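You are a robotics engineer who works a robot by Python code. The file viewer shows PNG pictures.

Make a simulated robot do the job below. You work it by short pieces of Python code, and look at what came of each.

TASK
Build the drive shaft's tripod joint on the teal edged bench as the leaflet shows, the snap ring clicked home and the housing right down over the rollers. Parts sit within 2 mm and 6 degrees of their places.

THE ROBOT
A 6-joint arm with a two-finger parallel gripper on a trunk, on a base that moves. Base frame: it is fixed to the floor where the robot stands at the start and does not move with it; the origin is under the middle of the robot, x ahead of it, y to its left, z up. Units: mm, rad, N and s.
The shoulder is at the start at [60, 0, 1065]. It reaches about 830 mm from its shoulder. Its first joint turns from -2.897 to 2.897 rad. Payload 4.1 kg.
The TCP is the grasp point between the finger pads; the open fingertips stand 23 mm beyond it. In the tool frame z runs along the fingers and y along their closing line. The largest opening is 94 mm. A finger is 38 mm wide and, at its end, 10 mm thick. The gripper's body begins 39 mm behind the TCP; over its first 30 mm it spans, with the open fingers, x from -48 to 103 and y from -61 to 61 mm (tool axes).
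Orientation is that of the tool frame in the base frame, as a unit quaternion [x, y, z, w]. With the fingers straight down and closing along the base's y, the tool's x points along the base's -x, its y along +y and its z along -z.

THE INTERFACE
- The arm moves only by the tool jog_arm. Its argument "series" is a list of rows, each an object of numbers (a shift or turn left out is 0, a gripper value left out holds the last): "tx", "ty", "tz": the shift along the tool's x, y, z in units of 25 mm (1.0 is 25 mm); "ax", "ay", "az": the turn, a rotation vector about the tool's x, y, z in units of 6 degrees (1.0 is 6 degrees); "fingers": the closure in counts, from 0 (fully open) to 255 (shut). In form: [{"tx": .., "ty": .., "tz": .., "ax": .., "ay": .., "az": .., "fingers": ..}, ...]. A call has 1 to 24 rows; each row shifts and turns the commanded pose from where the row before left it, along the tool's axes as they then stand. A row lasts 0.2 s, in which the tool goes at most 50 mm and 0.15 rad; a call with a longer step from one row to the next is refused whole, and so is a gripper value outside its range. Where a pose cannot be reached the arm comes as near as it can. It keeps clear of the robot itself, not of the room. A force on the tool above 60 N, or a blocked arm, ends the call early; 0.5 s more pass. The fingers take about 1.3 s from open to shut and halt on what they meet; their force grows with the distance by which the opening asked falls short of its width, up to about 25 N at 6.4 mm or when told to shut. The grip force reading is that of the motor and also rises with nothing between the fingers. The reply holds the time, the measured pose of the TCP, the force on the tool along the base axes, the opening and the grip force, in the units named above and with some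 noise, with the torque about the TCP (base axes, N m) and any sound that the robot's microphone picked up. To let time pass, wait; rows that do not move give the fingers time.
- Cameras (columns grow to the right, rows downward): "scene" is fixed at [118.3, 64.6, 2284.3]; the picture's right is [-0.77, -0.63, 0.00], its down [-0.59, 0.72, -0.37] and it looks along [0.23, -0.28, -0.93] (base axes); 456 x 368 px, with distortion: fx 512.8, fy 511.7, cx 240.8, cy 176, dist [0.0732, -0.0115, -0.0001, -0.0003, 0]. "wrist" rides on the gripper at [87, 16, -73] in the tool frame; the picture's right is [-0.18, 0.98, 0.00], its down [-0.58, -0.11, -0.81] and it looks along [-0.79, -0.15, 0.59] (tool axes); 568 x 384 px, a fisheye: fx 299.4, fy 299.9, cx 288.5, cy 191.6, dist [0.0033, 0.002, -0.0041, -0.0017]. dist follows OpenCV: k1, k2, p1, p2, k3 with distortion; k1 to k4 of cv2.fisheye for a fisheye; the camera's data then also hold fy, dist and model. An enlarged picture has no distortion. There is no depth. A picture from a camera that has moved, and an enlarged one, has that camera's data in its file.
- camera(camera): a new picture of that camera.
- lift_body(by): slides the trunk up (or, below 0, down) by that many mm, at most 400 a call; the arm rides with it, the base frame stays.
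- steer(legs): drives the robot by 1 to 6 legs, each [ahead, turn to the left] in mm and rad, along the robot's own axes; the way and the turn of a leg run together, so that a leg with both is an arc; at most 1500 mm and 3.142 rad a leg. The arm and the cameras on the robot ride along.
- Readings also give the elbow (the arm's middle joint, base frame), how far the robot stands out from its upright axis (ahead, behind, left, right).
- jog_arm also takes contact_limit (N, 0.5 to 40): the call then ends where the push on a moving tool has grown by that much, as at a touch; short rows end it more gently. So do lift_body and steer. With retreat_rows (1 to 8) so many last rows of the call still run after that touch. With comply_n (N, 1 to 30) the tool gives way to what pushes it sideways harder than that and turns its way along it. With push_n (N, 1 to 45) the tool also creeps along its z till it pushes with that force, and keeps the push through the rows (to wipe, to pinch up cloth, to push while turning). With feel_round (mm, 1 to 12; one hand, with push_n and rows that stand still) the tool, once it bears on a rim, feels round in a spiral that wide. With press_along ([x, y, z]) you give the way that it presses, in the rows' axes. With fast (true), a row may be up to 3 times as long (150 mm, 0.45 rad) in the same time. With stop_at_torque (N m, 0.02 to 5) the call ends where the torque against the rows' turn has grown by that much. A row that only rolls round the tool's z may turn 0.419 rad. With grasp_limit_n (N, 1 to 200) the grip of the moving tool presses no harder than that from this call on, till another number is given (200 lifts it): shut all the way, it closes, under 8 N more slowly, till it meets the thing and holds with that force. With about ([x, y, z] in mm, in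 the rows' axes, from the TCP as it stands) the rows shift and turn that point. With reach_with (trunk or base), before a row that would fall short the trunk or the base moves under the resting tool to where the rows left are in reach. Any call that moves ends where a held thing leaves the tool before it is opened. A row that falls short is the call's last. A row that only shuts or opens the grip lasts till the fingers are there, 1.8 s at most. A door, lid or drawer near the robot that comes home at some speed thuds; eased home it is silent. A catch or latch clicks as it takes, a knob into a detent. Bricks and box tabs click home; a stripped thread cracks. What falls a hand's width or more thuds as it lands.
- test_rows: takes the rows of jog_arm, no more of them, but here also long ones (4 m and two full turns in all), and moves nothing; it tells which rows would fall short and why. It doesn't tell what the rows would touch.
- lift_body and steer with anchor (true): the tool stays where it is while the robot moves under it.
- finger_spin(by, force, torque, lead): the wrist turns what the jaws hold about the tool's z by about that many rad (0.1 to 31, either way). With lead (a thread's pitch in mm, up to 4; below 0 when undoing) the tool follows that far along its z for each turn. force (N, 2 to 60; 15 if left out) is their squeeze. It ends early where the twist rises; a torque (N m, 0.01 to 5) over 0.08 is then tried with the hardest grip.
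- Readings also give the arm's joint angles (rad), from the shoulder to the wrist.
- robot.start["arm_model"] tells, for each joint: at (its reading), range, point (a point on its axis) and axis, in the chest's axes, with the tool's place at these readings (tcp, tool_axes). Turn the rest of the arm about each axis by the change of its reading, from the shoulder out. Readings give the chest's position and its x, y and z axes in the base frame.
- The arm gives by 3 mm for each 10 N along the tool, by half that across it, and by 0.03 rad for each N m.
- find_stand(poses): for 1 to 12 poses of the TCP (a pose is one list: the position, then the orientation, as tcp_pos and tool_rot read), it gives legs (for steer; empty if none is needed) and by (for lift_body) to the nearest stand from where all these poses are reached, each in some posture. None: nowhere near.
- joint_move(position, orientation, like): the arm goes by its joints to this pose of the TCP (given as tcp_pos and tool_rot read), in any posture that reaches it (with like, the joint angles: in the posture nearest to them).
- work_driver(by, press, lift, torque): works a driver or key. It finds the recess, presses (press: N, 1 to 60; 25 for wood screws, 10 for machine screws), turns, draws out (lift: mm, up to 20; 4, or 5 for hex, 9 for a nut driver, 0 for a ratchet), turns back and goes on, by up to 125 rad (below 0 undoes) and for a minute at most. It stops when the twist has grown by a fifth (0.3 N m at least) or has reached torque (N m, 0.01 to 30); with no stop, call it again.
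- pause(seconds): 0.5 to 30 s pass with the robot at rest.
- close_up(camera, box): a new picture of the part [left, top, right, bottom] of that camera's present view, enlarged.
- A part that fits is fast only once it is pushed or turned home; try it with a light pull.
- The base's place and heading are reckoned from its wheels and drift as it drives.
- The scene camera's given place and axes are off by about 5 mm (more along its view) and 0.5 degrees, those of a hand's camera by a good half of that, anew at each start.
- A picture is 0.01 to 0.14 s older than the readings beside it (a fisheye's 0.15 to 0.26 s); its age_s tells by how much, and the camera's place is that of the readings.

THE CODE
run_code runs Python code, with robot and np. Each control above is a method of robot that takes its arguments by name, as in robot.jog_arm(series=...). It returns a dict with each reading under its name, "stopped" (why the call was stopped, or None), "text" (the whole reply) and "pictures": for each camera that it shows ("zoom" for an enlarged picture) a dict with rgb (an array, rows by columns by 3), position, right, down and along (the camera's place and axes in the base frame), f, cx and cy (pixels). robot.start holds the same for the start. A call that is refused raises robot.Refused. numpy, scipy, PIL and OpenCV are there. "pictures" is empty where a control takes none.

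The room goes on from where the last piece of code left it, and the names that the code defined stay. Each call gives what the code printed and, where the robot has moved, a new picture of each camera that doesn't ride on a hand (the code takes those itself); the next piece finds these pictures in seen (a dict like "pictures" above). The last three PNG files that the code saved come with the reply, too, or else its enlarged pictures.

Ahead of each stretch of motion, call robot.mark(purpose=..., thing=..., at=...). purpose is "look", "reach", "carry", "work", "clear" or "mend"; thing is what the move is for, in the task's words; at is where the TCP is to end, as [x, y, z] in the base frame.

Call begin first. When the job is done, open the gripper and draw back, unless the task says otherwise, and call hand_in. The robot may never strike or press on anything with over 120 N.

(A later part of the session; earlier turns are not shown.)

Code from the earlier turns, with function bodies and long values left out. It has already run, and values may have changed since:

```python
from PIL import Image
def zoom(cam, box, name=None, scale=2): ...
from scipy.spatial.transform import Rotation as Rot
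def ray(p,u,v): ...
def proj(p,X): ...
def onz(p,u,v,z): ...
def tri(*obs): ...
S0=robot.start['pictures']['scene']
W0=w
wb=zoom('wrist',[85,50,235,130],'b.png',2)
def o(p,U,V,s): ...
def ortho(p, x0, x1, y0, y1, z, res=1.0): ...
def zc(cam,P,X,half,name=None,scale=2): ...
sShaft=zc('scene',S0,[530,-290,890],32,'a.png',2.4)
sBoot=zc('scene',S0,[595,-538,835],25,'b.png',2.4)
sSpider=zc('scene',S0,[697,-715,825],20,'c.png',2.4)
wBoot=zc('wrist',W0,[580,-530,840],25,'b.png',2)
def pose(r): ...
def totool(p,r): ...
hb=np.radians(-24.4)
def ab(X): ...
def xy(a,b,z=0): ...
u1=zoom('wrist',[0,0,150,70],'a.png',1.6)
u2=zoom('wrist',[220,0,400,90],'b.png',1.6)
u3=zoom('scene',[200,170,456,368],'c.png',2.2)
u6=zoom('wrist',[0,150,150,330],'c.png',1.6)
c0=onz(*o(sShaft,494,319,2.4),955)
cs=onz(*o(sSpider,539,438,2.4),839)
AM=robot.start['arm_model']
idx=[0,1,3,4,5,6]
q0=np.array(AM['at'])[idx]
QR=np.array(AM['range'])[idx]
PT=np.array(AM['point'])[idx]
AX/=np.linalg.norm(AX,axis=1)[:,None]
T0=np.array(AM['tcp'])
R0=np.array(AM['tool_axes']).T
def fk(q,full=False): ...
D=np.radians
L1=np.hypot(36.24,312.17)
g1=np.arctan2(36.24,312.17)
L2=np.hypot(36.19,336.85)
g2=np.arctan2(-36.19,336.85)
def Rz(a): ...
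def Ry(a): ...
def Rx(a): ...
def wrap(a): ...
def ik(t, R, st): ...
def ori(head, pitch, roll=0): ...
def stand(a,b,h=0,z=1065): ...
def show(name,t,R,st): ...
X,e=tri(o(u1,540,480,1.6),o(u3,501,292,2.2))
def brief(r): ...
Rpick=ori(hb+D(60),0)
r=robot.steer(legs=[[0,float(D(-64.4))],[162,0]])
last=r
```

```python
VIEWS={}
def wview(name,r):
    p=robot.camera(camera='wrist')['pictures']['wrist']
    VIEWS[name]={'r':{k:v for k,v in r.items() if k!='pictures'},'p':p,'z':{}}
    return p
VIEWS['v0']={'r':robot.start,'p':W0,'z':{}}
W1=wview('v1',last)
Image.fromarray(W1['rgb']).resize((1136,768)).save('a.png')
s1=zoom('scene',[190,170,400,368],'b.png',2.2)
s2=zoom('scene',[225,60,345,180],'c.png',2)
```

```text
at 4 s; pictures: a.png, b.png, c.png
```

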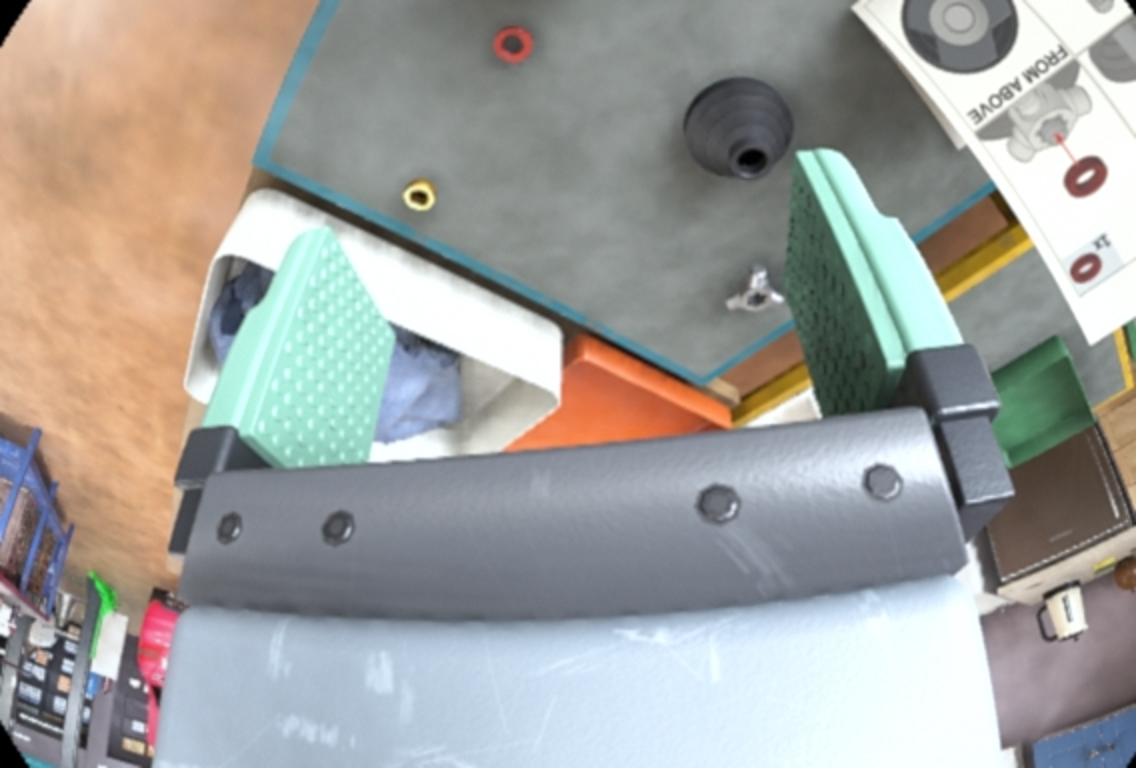

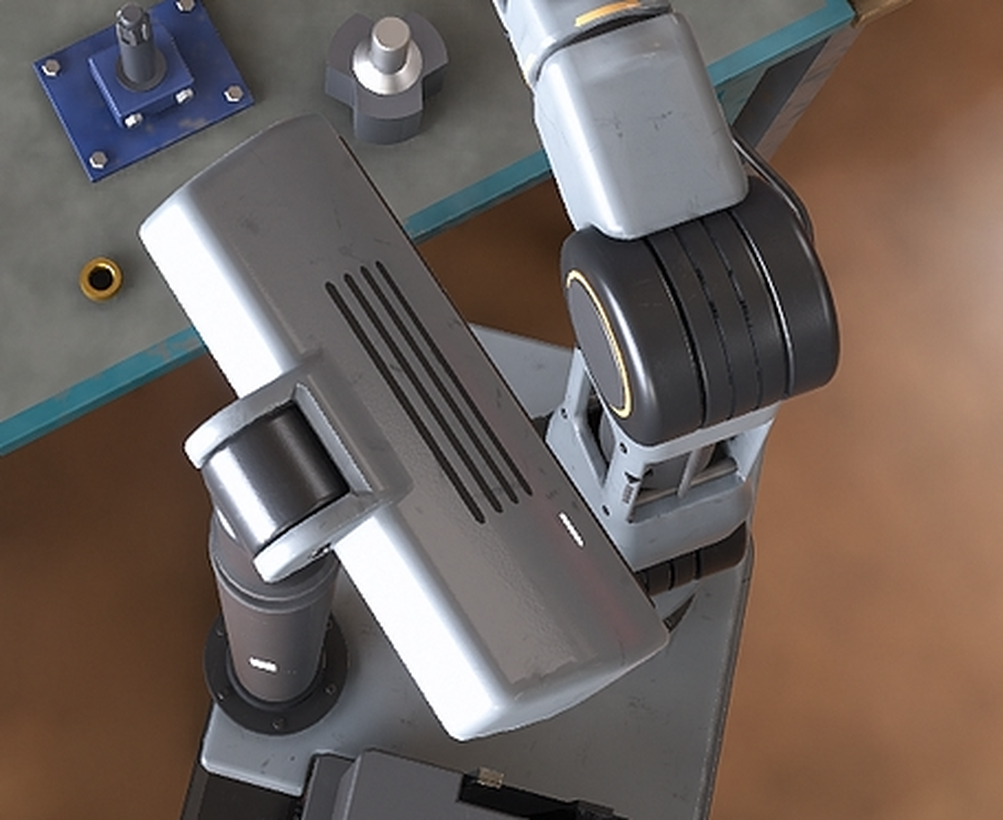

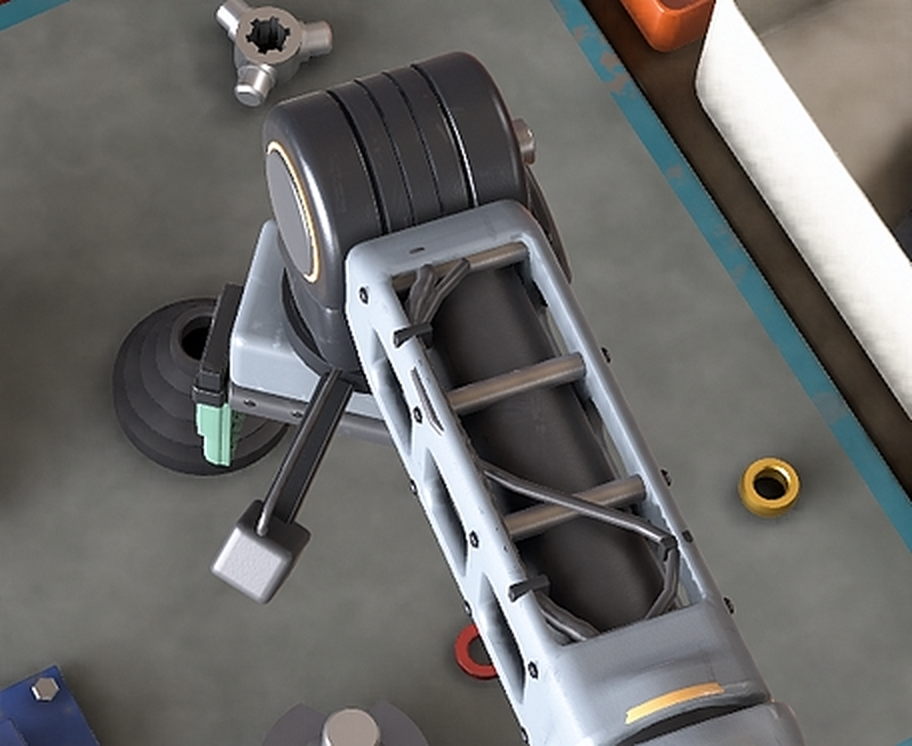

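```python
def chest(r): return np.array(r['chest position']), np.array(r['chest axes'])  # rows = axes
cp,cA=chest(last)
for U,V in [(470,322),(570,345),(205,765),(275,668)]:
    print([ (cA@(onz(*o(s1,U,V,2.2),z)-cp)).round(0) for z in (860,904)])
st2=totool(s2,last)
for U,V in [(211,567),(264,602),(297,552),(243,521),(311,531),(256,501),(230,463),(207,462)]:
    oo,d=ray(*o(st2,U,V,2)); print((U,V),[(oo+d*(z-oo[2])/d[2]).round(0) for z in (23,-65,-80,-95)])
v1boot=zoom('wrist',[335,30,405,100],'a.png',1.6)
v1sp=zoom('wrist',[352,120,402,170],'b.png',1.6)
v1ro=zoom('wrist',[185,72,235,122],'c.png',1.6)
v1ri=zoom('wrist',[232,0,282,50])
v1lf=zoom('wrist',[420,0,568,150])
v1cn=zoom('wrist',[110,55,160,105])
v1w=zoom('wrist',[120,0,440,200])
```

```text
[array([ 194.,  102., -205.]), array([ 182.,  104., -161.])]
[array([ 196.,   34., -205.]), array([ 185.,   37., -161.])]
[array([-128.,  196., -205.]), array([-129.,  194., -161.])]
[array([ -59.,  169., -205.]), array([ -63.,  168., -161.])]
(211, 567) [array([58., 51., 23.]), array([ 96.,  41., -65.]), array([103.,  39., -80.]), array([110.,  38., -95.])]
(264, 602) [array([67., 27., 23.]), array([104.,  20., -65.]), array([111.,  18., -80.]), array([117.,  17., -95.])]
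(297, 552) [array([43., 21., 23.]), array([ 83.,  13., -65.]), array([ 90.,  12., -80.]), array([ 96.,  11., -95.])]
(243, 521) [array([36., 44., 23.]), array([ 76.,  35., -65.]), array([ 83.,  33., -80.]), array([ 90.,  32., -95.])]
(311, 531) [array([33., 18., 23.]), array([ 74.,  11., -65.]), array([ 81.,  10., -80.]), array([ 87.,   8., -95.])]
(256, 501) [array([27., 41., 23.]), array([ 68.,  32., -65.]), array([ 75.,  31., -80.]), array([ 81.,  29., -95.])]
(230, 463) [array([14., 55., 23.]), array([ 56.,  45., -65.]), array([ 63.,  43., -80.]), array([ 70.,  42., -95.])]
(207, 462) [array([16., 64., 23.]), array([ 57.,  53., -65.]), array([ 65.,  51., -80.]), array([ 72.,  50., -95.])]
at 4 s; pictures: a.png, b.png, c.png
```

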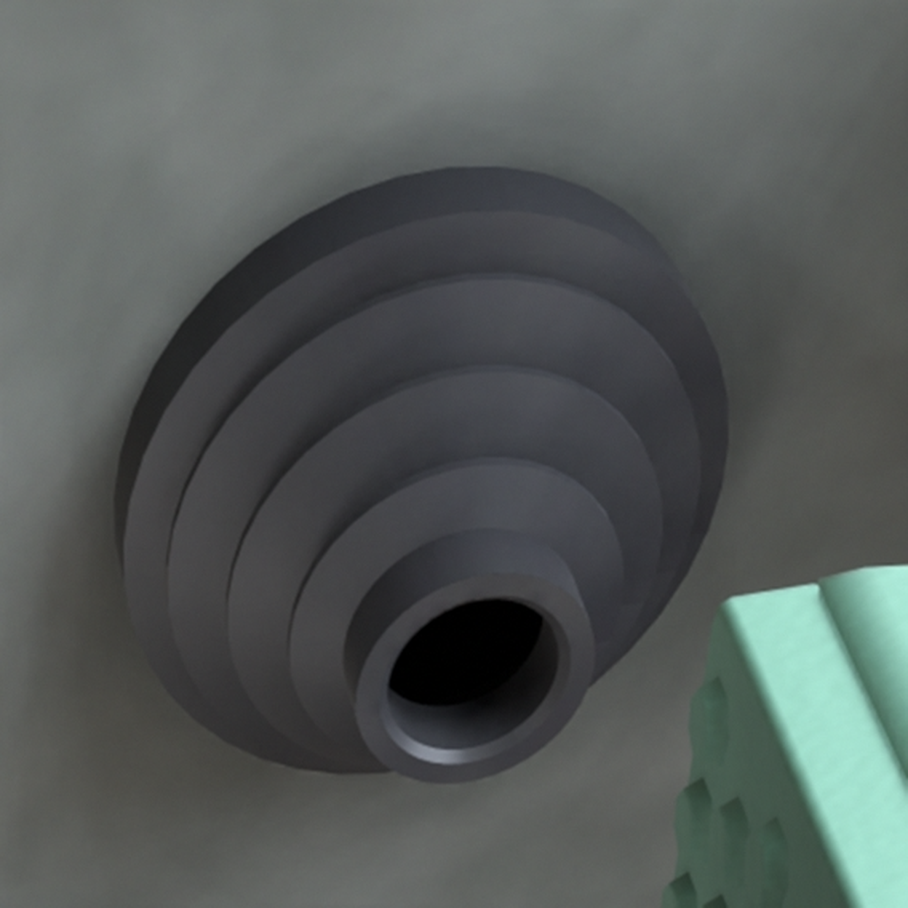

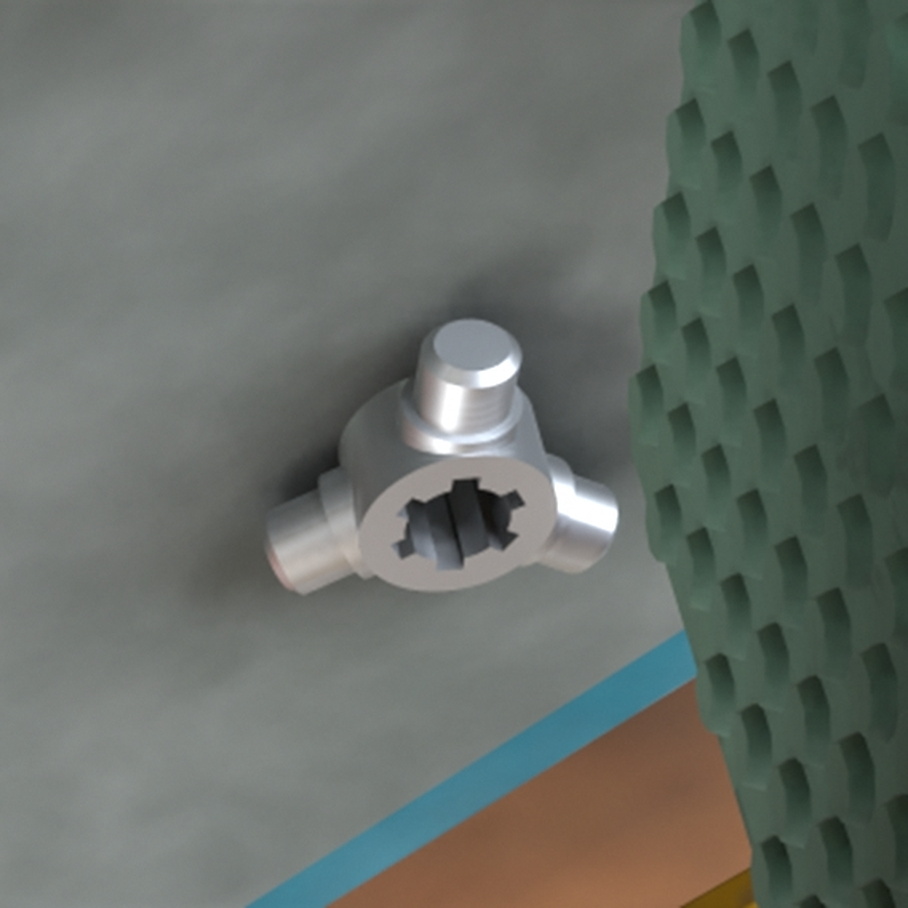

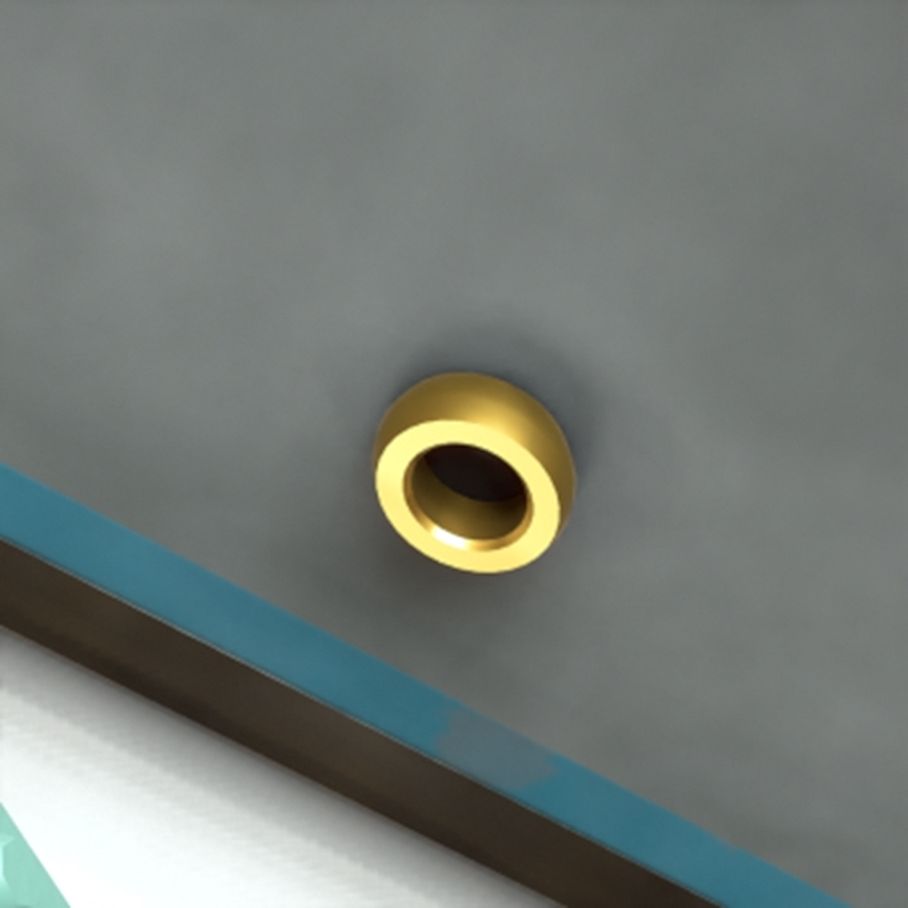

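```python
print('boot',*tri(o(v1boot,475,677,1.6),o(sBoot,538,358,2.4)))
print('boot w',*tri(o(v1boot,475,677,1.6),o(wBoot,502,700,2)))
print('spider',*tri(o(v1sp,458,524,1.6),o(sSpider,539,438,2.4)))
print('spider w',*tri(o(v1sp,458,524,1.6),o(wBoot,486,941,2)))
for z in (805,815):
    print([ab(onz(*o(W1,U,V,2),z)).round(0) for U,V in [(253,163),(322,0),(705,386)]])
    print([ab(onz(*o(wb,U,V,2),z)).round(0) for U,V in [(0,105),(1136,358)]], ab(onz(*o(u2,516,580,1.6),z)))
print(ab(np.array(last['chest position'])))
```

```text
boot [ 621.489 -572.484  782.911] [2.7, 2.7]
boot w [ 575.41  -525.138  876.817] [0.52, 0.52]
spider [ 702.871 -732.945  800.134] [6.84, 6.84]
spider w [ 675.416 -705.355  836.035] [1.56, 1.56]
[array([ 397., -539.,  805.]), array([ 396., -351.,  805.]), array([1009., -533.,  805.])]
[array([402.,  10., 805.]), array([397., 293., 805.])] [395.832 448.996 805.   ]
[array([ 399., -530.,  815.]), array([ 398., -346.,  815.]), array([ 998., -525.,  815.])]
[array([397.,  17., 815.]), array([392., 293., 815.])] [390.889 446.256 815.   ]
[ 120.424 -109.096 1065.   ]
at 4 s; pictures: none, as the robot has not moved
```

```python
r=robot.steer(legs=[[54,0],[43,0.725]])
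brief(r); last=r
cp,cA=chest(r); print(ab(cp), np.degrees(np.arctan2(cA[0,1],cA[0,0])-hb))
W2=wview('v2',last)
Image.fromarray(W2['rgb']).resize((1136,768)).save('a.png')
s1=zoom('scene',[150,130,400,340],'b.png',2.2)
```

```text
time: 7.1
tcp_pos: [411.5, -416.0, 1198.3]
tool_rot: [0.545, 0.838, 0.0, 0.001]
ft_force: [-0.4, -0.1, 1.1]
moment: [-0.01, 0.0, -0.01]
width: 93.9
gripper_force: 0.1
joint angles: [-0.59, -0.009, 0.0, 1.695, 0.0, 1.457, 0.59]
elbow: [120.7, -233.9, 1376.3]
trunk travel left (down, up): [-495.0, 95.0]
robot x, y, heading: [72.9, -161.2, -1.156]
stands out: [421.0, 264.0, 268.0, 268.0]
chest position: [71.8, -162.9, 1064.1]
chest axes: [[0.4042, -0.9146, 0.0], [0.9146, 0.4042, -0.0001], [0.0001, 0.0001, 1.0]]
stops so far: 1
stopped in leg 1: the robot was blocked (the scanner: something stands in the base's way); the commanded pose is now the measured one
[ 132.682 -118.689 1064.1  ] -41.75735945828714
at 7 s; pictures: scene, a.png, b.png
```

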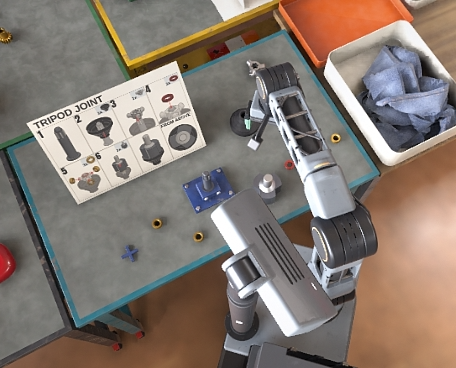

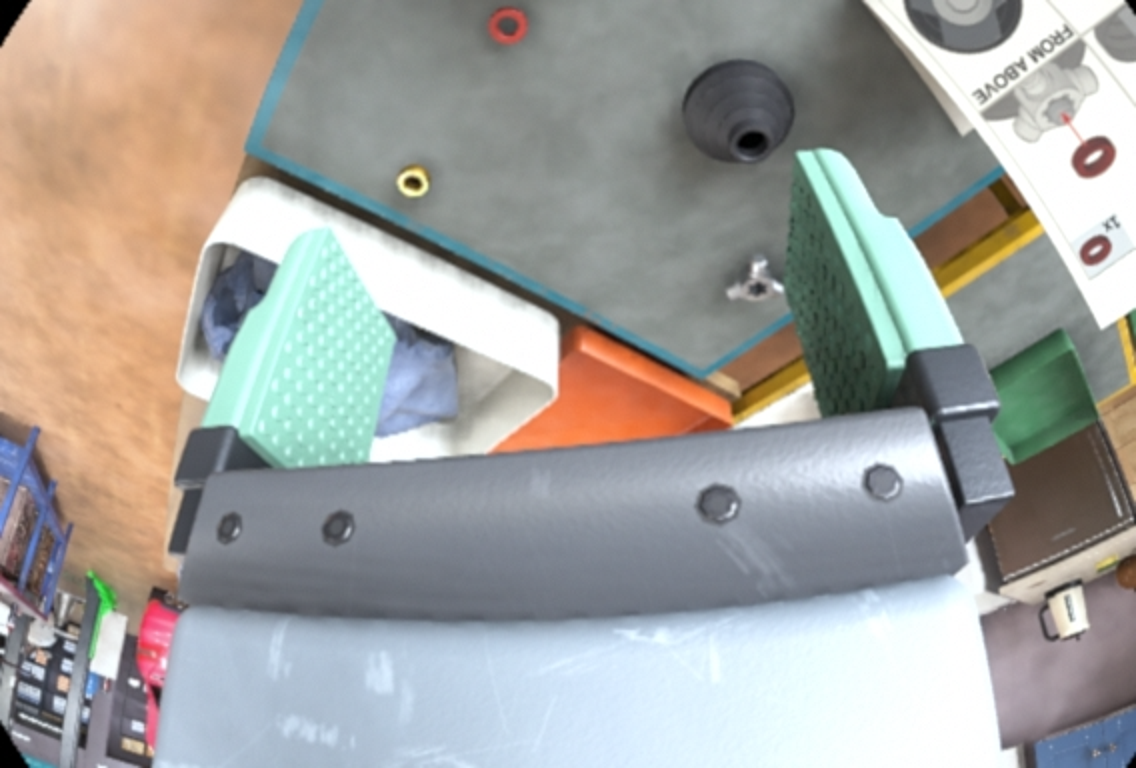

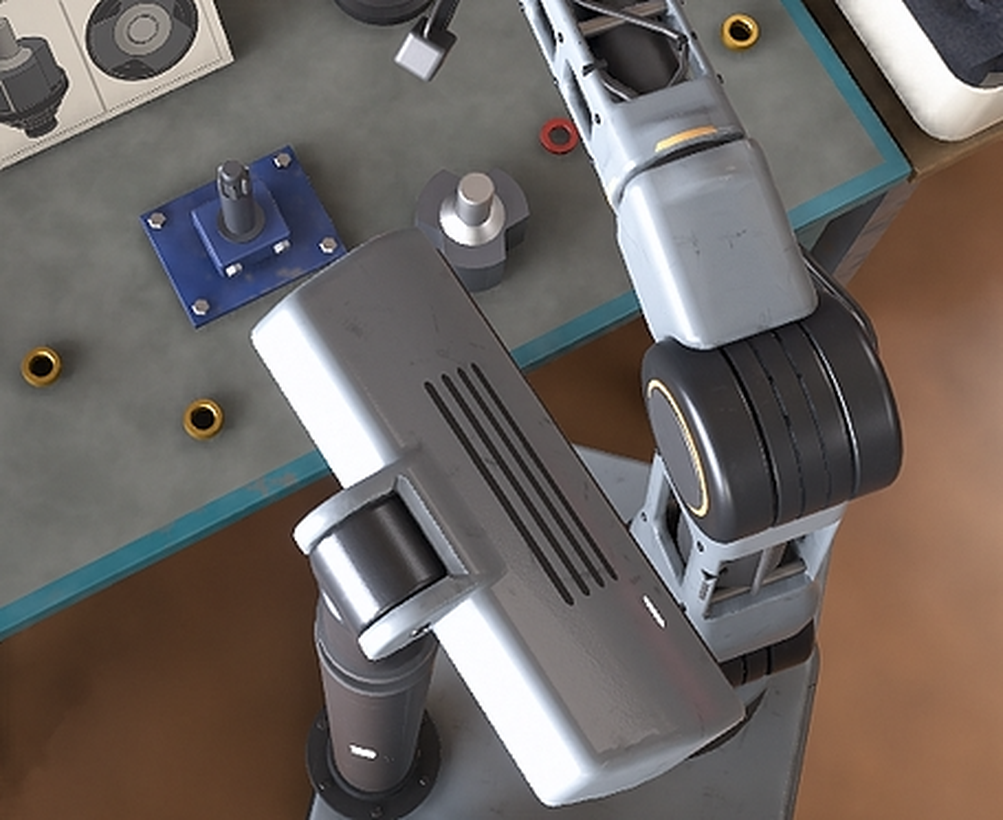

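```python
r=robot.steer(legs=[[0,float(D(17))],[66,float(D(24.3))]])
brief(r); last=r
cp,cA=chest(r); print(ab(cp), np.degrees(np.arctan2(cA[0,1],cA[0,0])-hb))
W3=wview('v3',last)
Image.fromarray(W3['rgb']).resize((1136,768)).save('a.png')
s1=zoom('scene',[120,130,400,368],'b.png',2.2)
```

```text
time: 9.9
tcp_pos: [546.7, -160.5, 1199.3]
tool_rot: [0.205, 0.979, 0.0, 0.0]
ft_force: [1.1, -0.3, 0.5]
moment: [0.0, -0.03, 0.03]
width: 93.9
gripper_force: 0.0
joint angles: [-0.588, -0.01, 0.0, 1.696, 0.0, 1.456, 0.588]
elbow: [213.1, -221.5, 1377.2]
trunk travel left (down, up): [-495.0, 95.0]
robot x, y, heading: [124.7, -199.3, -0.415]
stands out: [421.0, 260.0, 268.0, 268.0]
chest position: [126.2, -202.1, 1065.9]
chest axes: [[0.9152, -0.403, 0.0001], [0.403, 0.9152, 0.0], [0.0, 0.0, 1.0]]
stops so far: 1
[ 198.417 -131.915 1065.9  ] 0.6341430764938737
at 10 s; pictures: scene, a.png, b.png
```

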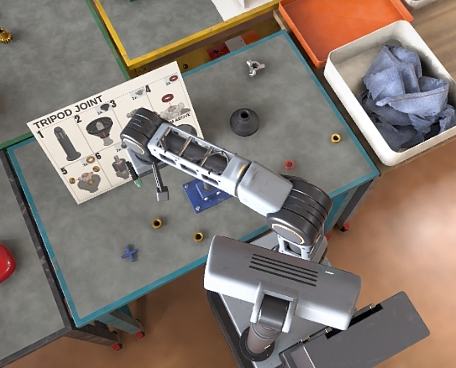

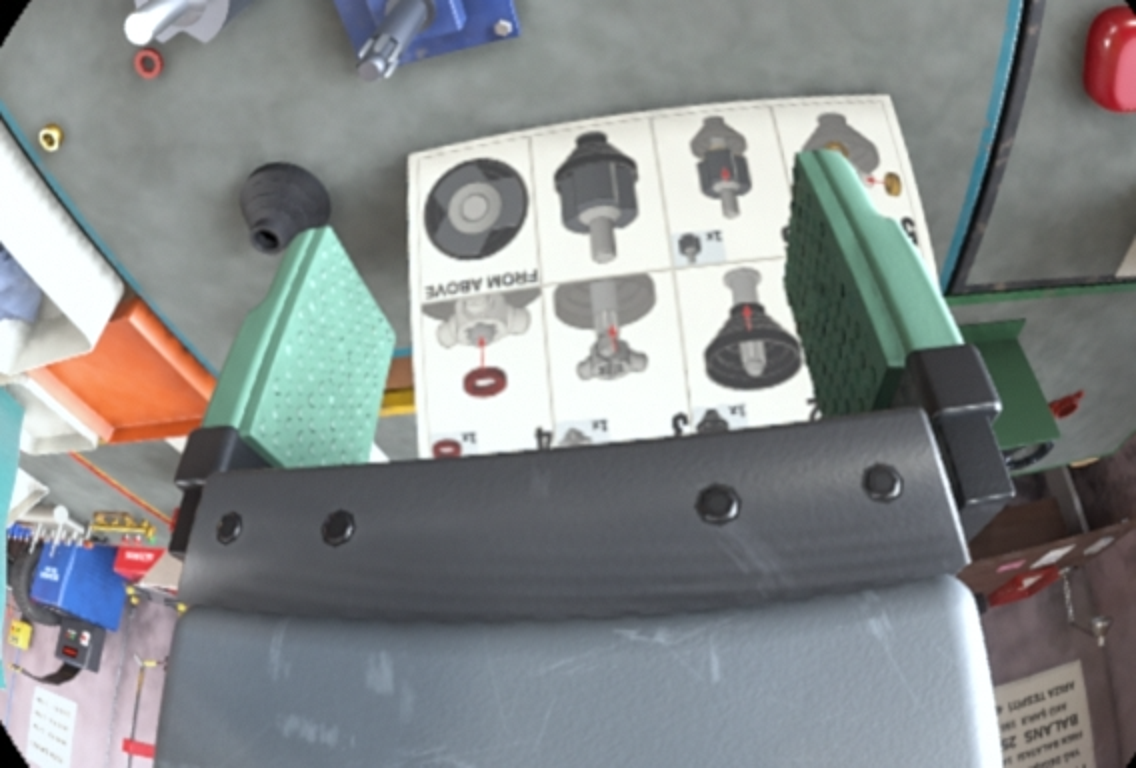

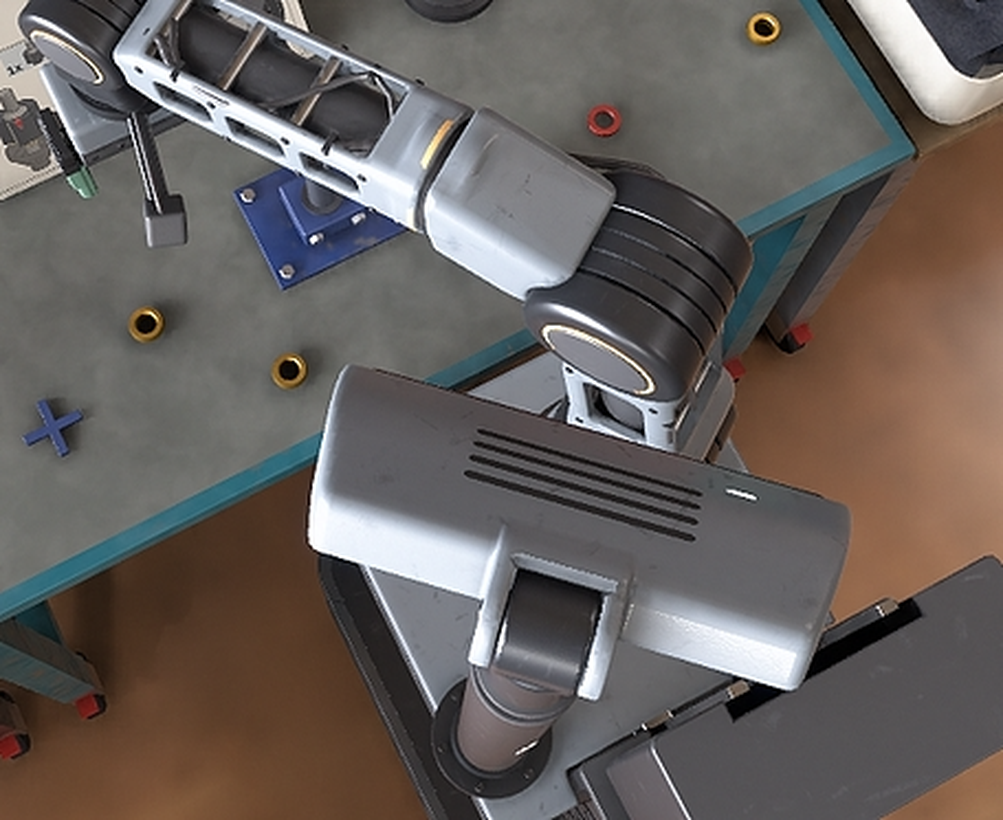

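```python
for k in VIEWS:
    q=totool(VIEWS[k]['p'],VIEWS[k]['r']); print(k,q['position'],q['right'].round(4).tolist(),q['down'].round(4).tolist(),q['along'].round(4).tolist(), VIEWS[k]['p']['position'])
def wz(view,key,X,half,name=None,scale=1.6):
    P=VIEWS[view]['p']; u,v=proj(P,X)[0] if len(X)==3 else X
    H,W=P['rgb'].shape[:2]
    box=[int(round(max(0,u-half))),int(round(max(0,v-half))),int(round(min(W,u+half))),int(round(min(H,v+half)))]
    z=zoom('wrist',box,name,scale); VIEWS[view]['z'][key]=z; return z
wz('v3','shaft',(198,22),28,'a.png')
wz('v3','boot',(142,103),30,'b.png')
wz('v3','ring',(80,22),28,'c.png')
wz('v3','rollC',(25,68),22)
import time
t0=time.time()
for i,(u,v) in enumerate([(260,120),(370,100),(260,185),(350,170),(60,200),(60,300),(500,190),(520,320),(510,70)]):
    wz('v3',f't{i}',(u,v),60)
print(time.time()-t0)
```

```text
v0 [ 85.881  16.128 -74.028] [-0.1831, 0.9831, -0.0016] [-0.58, -0.1093, -0.8072] [-0.7937, -0.1469, 0.5903] [ 282.7  224.2 1272.3]
v1 [ 87.724  16.846 -74.629] [-0.1866, 0.9824, 0.0001] [-0.5825, -0.1106, -0.8053] [-0.7912, -0.1503, 0.5929] [ 383.8 -315.3 1273.2]
v2 [ 87.826  17.109 -74.229] [-0.1861, 0.9825, 0.0034] [-0.5827, -0.1076, -0.8056] [-0.7911, -0.1519, 0.5925] [ 391.4 -328.7 1272.4]
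v3 [ 86.463  15.951 -72.1  ] [-0.1858, 0.9826, -0.0003] [-0.58, -0.1098, -0.8072] [-0.7932, -0.1497, 0.5903] [ 473.9 -111.2 1271.4]
12.93148136138916
at 10 s; pictures: a.png, b.png, c.png
```

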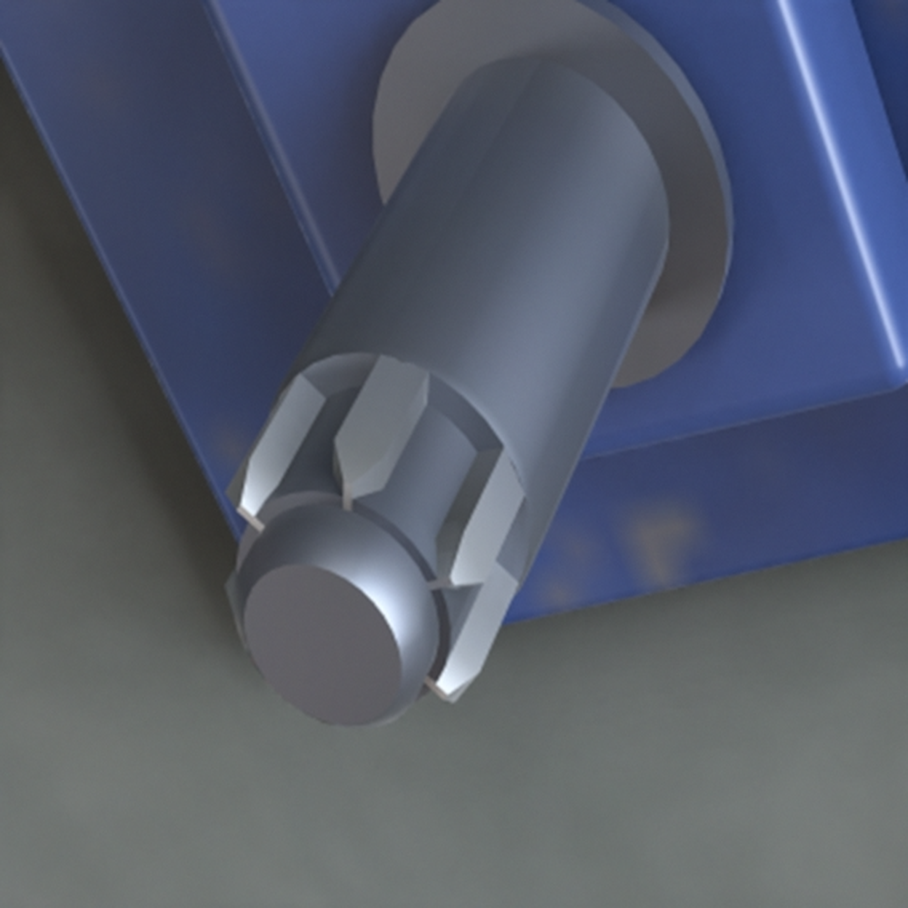

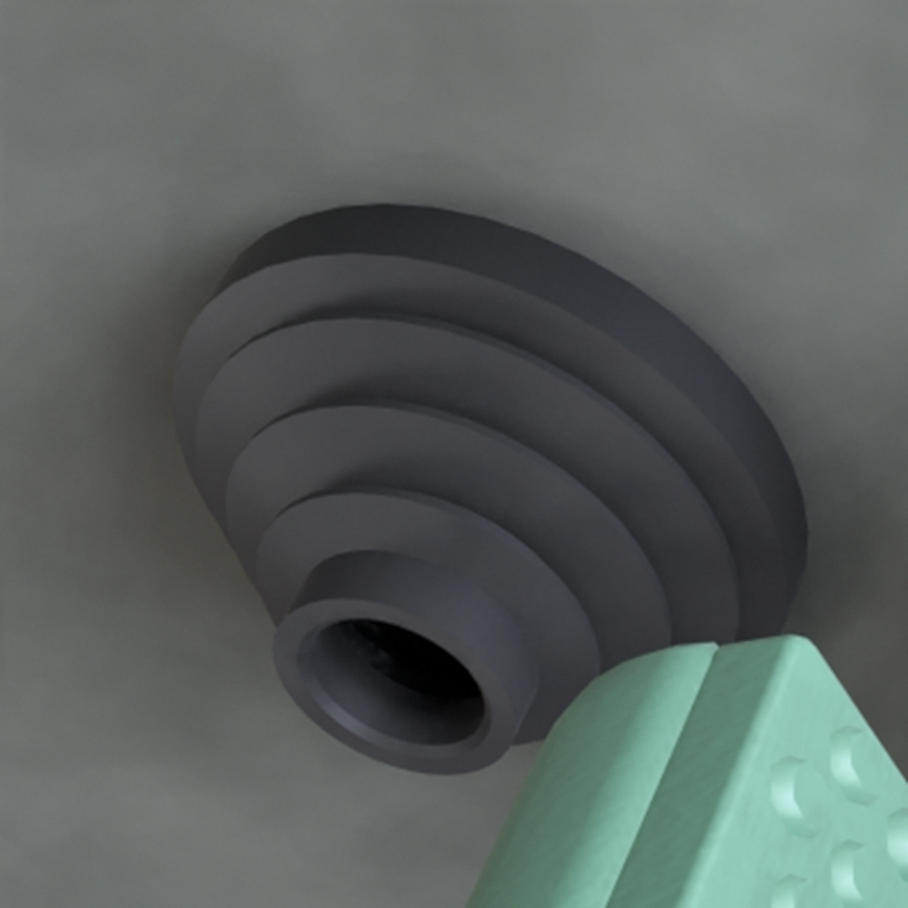

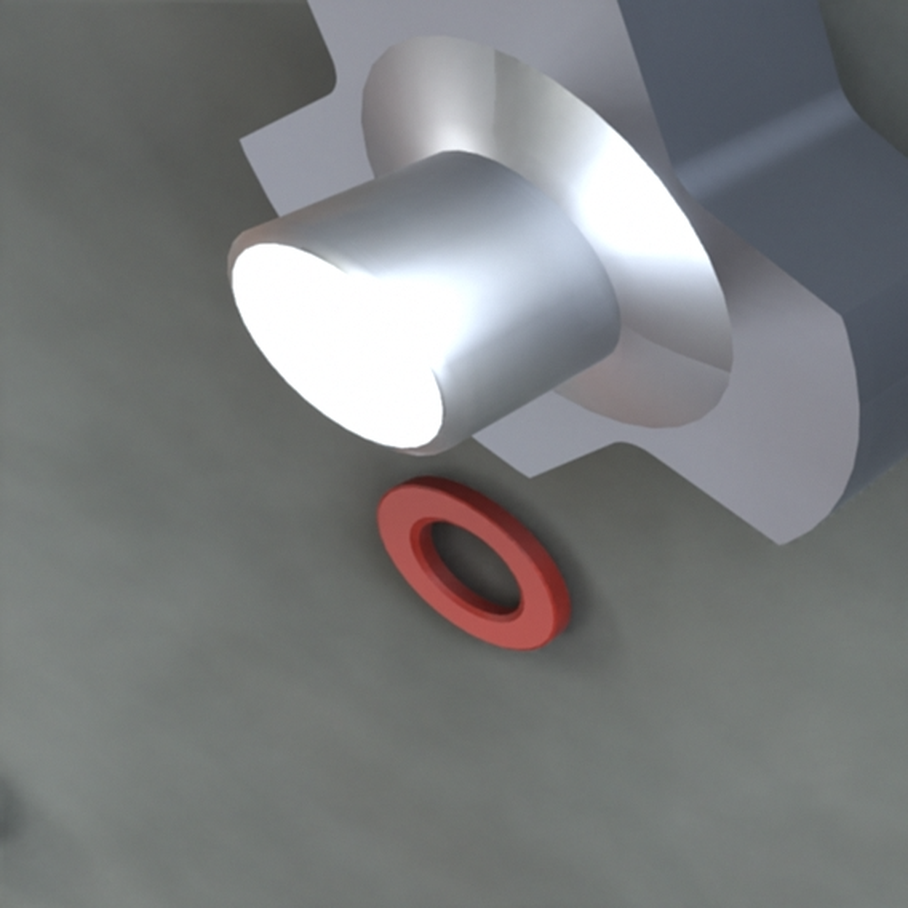

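```python
for k in VIEWS:
    cp,cA=chest(VIEWS[k]['r']); p=VIEWS[k]['p']
    print(k,cA@(p['position']-cp),[(cA@p[a]).round(4).tolist() for a in ('right','down','along')])
az=D(10.62); el=np.arcsin(0.5913)
CM_R=np.c_[[-np.sin(az),np.cos(az),0],[-np.sin(el)*np.cos(az),-np.sin(el)*np.sin(az),-np.cos(el)],[-np.cos(el)*np.cos(az),-np.cos(el)*np.sin(az),np.sin(el)]]
CM_t=np.array([86.9,16.3,-73.3])
def camR(p):
    U,_,Vt=np.linalg.svd(np.c_[p['right'],p['down'],p['along']]); return U@Vt
def tcp_from(p):
    R=camR(p)@CM_R.T; return np.array(p['position'])-R@CM_t, R
def here():
    return tcp_from(robot.camera(camera='wrist')['pictures']['wrist'])
def curstand(r):
    cp,cA=chest(r); return (cp[0],cp[1],np.arctan2(cA[0,1],cA[0,0]),cp[2])
def curq(r): return np.array(r['joint angles'])[idx]
def fkw(q,st):
    t,R=fk(q); Rb=Rz(st[2]); return Rb@t+np.array([st[0],st[1],st[3]]),Rb@R
def rows_from(poses,start,fingers=None):
    rows=[]; t,R=start
    for i,(t2,R2) in enumerate(poses):
        d=R.T@(t2-t)/25; a=Rot.from_matrix(R.T@R2).as_rotvec()/D(6)
        row=dict(zip(('tx','ty','tz','ax','ay','az'),[round(float(x),5) for x in (*d,*a)]))
        if fingers is not None:
            f=fingers[i] if hasattr(fingers,'__len__') else fingers
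            if f is not None: row['fingers']=int(round(f))
        rows.append(row); t,R=t2,R2
    return rows
def cnt(wd): return int(round(np.clip(255*(1-wd/94),0,255)))
def lerp(A,B,s):
    return A[0]+(B[0]-A[0])*s, A[1]@Rot.from_rotvec(Rot.from_matrix(A[1].T@B[1]).as_rotvec()*s).as_matrix()
def resample(dense,step=35,rstep=0.13,ease=True):
    c=[0]
    for A,B in zip(dense[:-1],dense[1:]):
        c.append(c[-1]+max(np.linalg.norm(B[0]-A[0])/step,Rot.from_matrix(A[1].T@B[1]).magnitude()/rstep,1e-9))
    c=np.array(c); n=int(np.ceil(c[-1]+(1 if ease and c[-1]>1.5 else 0)))
    wts=np.ones(n)
    if ease and n>2: wts[0]=wts[-1]=0.5
    ss=np.cumsum(wts)/wts.sum()*c[-1]; out=[]
    for s in ss:
        i=min(np.searchsorted(c,s,side='right')-1,len(c)-2); out.append(lerp(dense[i],dense[i+1],(s-c[i])/(c[i+1]-c[i])))
    return out
def line(A,B,n=20): return [lerp(A,B,s) for s in np.linspace(0,1,n)]
def jline(A,B,st,n=40,bump=0,br=(0,0)):
    qa=ik(*A,st)[br[0]][0]; qb=ik(*B,st)[br[1]][0]
    out=[]; ea=A[0]-fkw(qa,st)[0]; eb=B[0]-fkw(qb,st)[0]
    for s in np.linspace(0,1,n):
        t,R=fkw(qa+(qb-qa)*s,st); out.append((t+ea*(1-s)+eb*s+np.array([0,0,bump*np.sin(np.pi*s)]),R))
    out[0]=A; out[-1]=B
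    return out
def listpath(P,st):
    for t,R in P:
        s=ik(t,R,st)
        print('tcp',ab(t).round(0),'wr',ab(t-177*R[:,2]).round(0),'cam',ab(t+R@[95,18,-78]).round(0), (np.degrees(s[0][0]).round(0).astype(int).tolist(),round(np.degrees(s[0][1]))) if s else None)
ST=curstand(last)
BOOT=onz(*o(VIEWS['v3']['z']['boot'],394,686,1.6),873); SH=onz(*o(VIEWS['v3']['z']['shaft'],323,644,1.6),956)
print(ab(BOOT),ab(SH),ab(onz(*o(VIEWS['v3']['z']['ring'],337,345,1.6),930)))
Rpick=ori(hb+D(55),0)
Gp=(BOOT+[0,0,8]-12*Rpick[:,2],Rpick)
Pre=(Gp[0]-55*Rpick[:,2]+[0,0,30],ori(hb+D(55),D(6)))
A=here(); P=resample(jline(A,Pre,ST)); listpath(P,ST); listpath([Gp],ST)
print(robot.test_rows(series=rows_from(P,A)[:24])['text'])
for h in (100,110,120): 
    R=ori(hb+D(h),0,np.pi); listpath([(np.r_[SH[:2],932]-12*R[:,2],R),(np.r_[SH[:2],965]-12*R[:,2],R)],ST)
```

```text
v0 [283.    223.879 207.322] [[0.1851, 0.9827, 0.0013], [0.5814, -0.1106, 0.806], [0.7922, -0.1484, -0.5919]]
v1 [280.823 224.937 208.297] [[0.1846, 0.9828, 0.0014], [0.5811, -0.1103, 0.8063], [0.7926, -0.148, -0.5915]]
v2 [280.823 225.269 208.315] [[0.1847, 0.9827, -0.0019], [0.5815, -0.1077, 0.8065], [0.7923, -0.15, -0.5914]]
v3 [281.603 223.315 205.5  ] [[0.1839, 0.983, 0.0003], [0.5803, -0.1087, 0.8072], [0.7934, -0.1482, -0.5903]]
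[ 743.609 -244.796  873.   ] [588.648 -44.185 956.   ] [ 505.962 -198.465  930.   ]
tcp [ 571.   75. 1188.] wr [ 579.   72. 1365.] cam [ 481.   94. 1271.] ([-32, 1, 97, 2, 83, 34], 32)
tcp [ 584.   66. 1169.] wr [ 608.   55. 1344.] cam [ 503.   89. 1260.] ([-27, 4, 97, 7, 84, 33], 31)
tcp [ 597.   56. 1150.] wr [ 634.   35. 1322.] cam [ 526.   81. 1249.] ([-23, 7, 97, 11, 84, 33], 31)
tcp [ 609.   45. 1133.] wr [ 657.   12. 1300.] cam [ 548.   71. 1238.] ([-19, 10, 97, 16, 84, 33], 31)
tcp [ 621.   33. 1117.] wr [ 677.  -14. 1278.] cam [ 570.   58. 1227.] ([-15, 13, 97, 20, 84, 32], 31)
tcp [ 633.   19. 1101.] wr [ 695.  -42. 1255.] cam [ 592.   42. 1216.] ([-11, 16, 97, 24, 85, 32], 30)
tcp [ 644.    5. 1086.] wr [ 709.  -71. 1232.] cam [ 612.   24. 1205.] ([-7, 19, 97, 28, 85, 32], 30)
tcp [ 655.  -11. 1072.] wr [ 720. -101. 1209.] cam [ 632.    4. 1193.] ([-3, 22, 97, 33, 85, 31], 30)
tcp [ 665.  -27. 1059.] wr [ 728. -133. 1186.] cam [ 649.  -19. 1182.] ([1, 25, 97, 37, 85, 31], 30)
tcp [ 675.  -45. 1046.] wr [ 732. -164. 1163.] cam [ 665.  -43. 1169.] ([5, 28, 97, 41, 86, 31], 29)
tcp [ 684.  -64. 1033.] wr [ 733. -196. 1140.] cam [ 679.  -70. 1157.] ([8, 30, 97, 45, 86, 30], 29)
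tcp [ 692.  -85. 1020.] wr [ 731. -228. 1117.] cam [ 691.  -98. 1144.] ([12, 33, 97, 49, 86, 30], 29)
tcp [ 700. -106. 1008.] wr [ 725. -258. 1094.] cam [ 701. -127. 1130.] ([16, 36, 97, 53, 86, 30], 29)
tcp [ 706. -129.  996.] wr [ 717. -288. 1072.] cam [ 708. -158. 1116.] ([20, 39, 97, 56, 87, 29], 28)
tcp [ 711. -153.  983.] wr [ 706. -317. 1049.] cam [ 712. -189. 1102.] ([23, 41, 97, 60, 87, 29], 28)
tcp [ 714. -178.  971.] wr [ 692. -345. 1027.] cam [ 713. -222. 1087.] ([27, 44, 97, 64, 87, 29], 28)
tcp [ 716. -204.  958.] wr [ 676. -370. 1005.] cam [ 711. -254. 1072.] ([30, 47, 97, 68, 87, 28], 28)
tcp [ 715. -231.  945.] wr [ 658. -394.  983.] cam [ 706. -287. 1056.] ([34, 49, 97, 72, 87, 28], 28)
tcp [ 713. -258.  932.] wr [ 638. -416.  961.] cam [ 698. -319. 1039.] ([37, 52, 97, 75, 88, 28], 27)
tcp [ 708. -286.  918.] wr [ 616. -435.  940.] cam [ 688. -350. 1022.] ([41, 54, 97, 79, 88, 27], 27)
tcp [ 705. -300.  911.] wr [ 604. -444.  930.] cam [ 681. -365. 1014.] ([43, 56, 97, 81, 88, 27], 27)
tcp [ 737. -255.  881.] wr [ 635. -400.  881.] cam [ 707. -329.  976.] ([36, 63, 93, 90, 90, 24], 25)
every row is in reach
tcp [591. -56. 932.] wr [ 621. -230.  932.] cam [ 587. -136.  837.] ([16, 48, 117, 65, 96, -167], 5)
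tcp [591. -56. 965.] wr [ 621. -230.  965.] cam [ 587. -136.  870.] ([16, 42, 120, 66, 98, -163], 9)
tcp [593. -55. 932.] wr [ 653. -222.  932.] cam [ 603. -135.  837.] ([14, 50, 111, 59, 100, -164], 8)
tcp [593. -55. 965.] wr [ 653. -222.  965.] cam [ 603. -135.  870.] ([14, 44, 113, 59, 102, -161], 11)
tcp [595. -55. 932.] wr [ 683. -208.  932.] cam [ 618. -131.  837.] ([11, 52, 105, 52, 104, -162], 10)
tcp [595. -55. 965.] wr [ 683. -208.  965.] cam [ 618. -131.  870.] ([11, 47, 107, 53, 106, -160], 9)
at 10 s; pictures: scene
```

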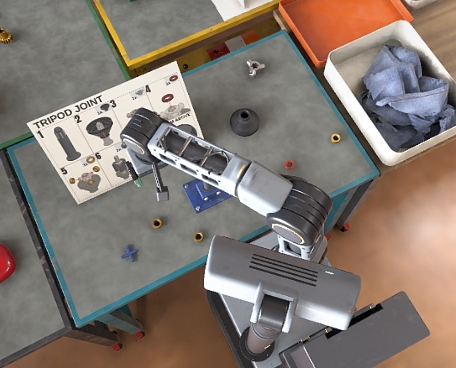

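```python
print('bin',[ (ab(X).round(0),e) for X,e in [tri(o(W1,258,192,2),(S0,391,152)),tri(o(W1,560,325,2),(S0,329,52))]])
CMD=None
def run(P,start,fingers=None,**kw):
    global last,CMD
    rows=rows_from(P,start,fingers)
    for i in range(0,len(rows),24):
        last=robot.jog_arm(series=rows[i:i+24],**kw)
        if last['stopped']: break
    CMD=P[-1]
    return last
def avgpose(L):
    return np.mean([p[0] for p in L],0), Rot.from_matrix([p[1] for p in L]).mean().as_matrix()
def perr(A,B): return (A[0]-B[0]).round(2), np.degrees(Rot.from_matrix(A[1]@B[1].T).as_rotvec()).round(2)
def short(r):
    L=r['text'].split('\n'); skip=('elbow','robot x','stands','chest axes')
    print(' | '.join(l for l in L if not l.startswith(skip)))
Rpick=ori(hb+D(48),0)
Gp=(BOOT+[0,0,8]-12*Rpick[:,2],Rpick)
Pre=(Gp[0]-45*Rpick[:,2]+[0,0,32],ori(hb+D(48),D(6)))
A=avgpose([here(),pose(last),fkw(curq(last),ST)]); A=(A[0],Rz(ST[2])@R0)
dn=jline(A,Pre,ST)
P=resample(dn[:28]); 
robot.mark(purpose='reach',thing='boot',at=Gp[0].round(0).tolist())
r=run(P,A); short(r); print(r['pictures'].keys())
W4=wview('v4',last); VIEWS['v4']['cmd']=CMD; VIEWS['v3']['cmd']=A
print(perr(tcp_from(W4),CMD),perr(pose(last),CMD),perr(fkw(curq(last),ST),CMD))
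Image.fromarray(W4['rgb']).resize((1136,768)).save('a.png')
```

```text
bin [(array([ 436., -568.,  840.]), [29.63, 29.63]), (array([ 922., -697.,  652.]), [36.02, 36.02])]
time: 13.4 | tcp_pos: [591.5, -391.6, 999.0] | tool_rot: [0.644, 0.532, 0.491, -0.248] | ft_force: [-0.4, -0.4, 0.3] | moment: [-0.02, 0.01, 0.0] | width: 93.9 | gripper_force: 0.1 | joint angles: [0.323, 0.637, 0.0, 1.773, 1.066, 1.471, 0.468] | joints allow a turn about the tool's z of: [2.443, -3.316] | trunk travel left (down, up): [-495.0, 95.0] | chest position: [126.1, -202.1, 1065.9] | stops so far: 1
dict_keys([])
(array([-0.04,  1.  ,  0.7 ]), array([0.27, 0.06, 0.24])) (array([-0.47, -0.96,  0.19]), array([0.22, 0.08, 0.37])) (array([ 0.01, -0.9 ,  0.07]), array([0.21, 0.12, 0.23]))
at 13 s; pictures: scene, a.png
```

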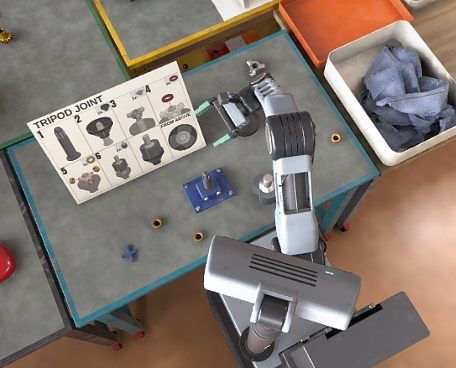

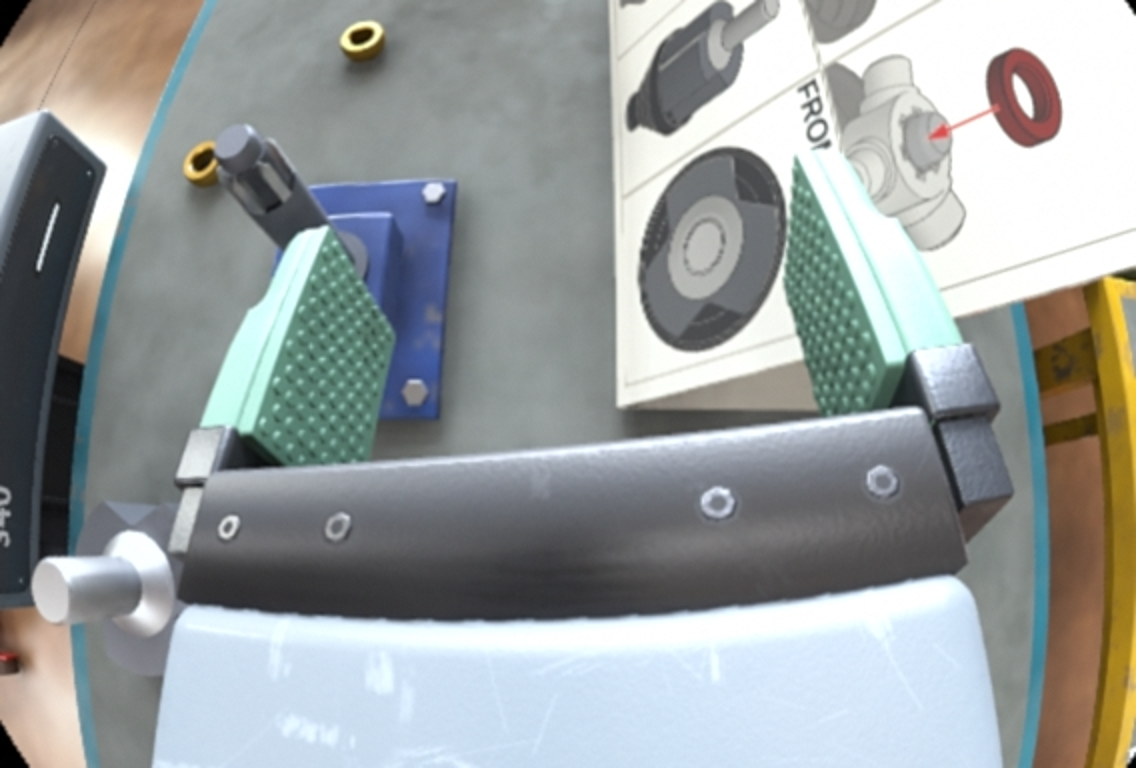

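```python
wz('v4','shaft',(130,88),36,'a.png')
wz('v4','plate',(205,150),70,'b.png')
wz('v4','hous',(55,290),50,'c.png')
wz('v4','rollB',(181,22),22)
for i,(u,v) in enumerate([(355,60),(355,145),(470,70)]):
    wz('v4',f't{i}',(u,v),62)
wz('v4','fingL',(155,172),62); wz('v4','fingR',(430,140),70)
print(tri(o(VIEWS['v3']['z']['shaft'],323,644,1.6),o(W4,231,143,2)))
```

```text
(array([ 518.686, -275.73 ,  968.348]), [2.75, 2.75])
at 13 s; pictures: a.png, b.png, c.png
```

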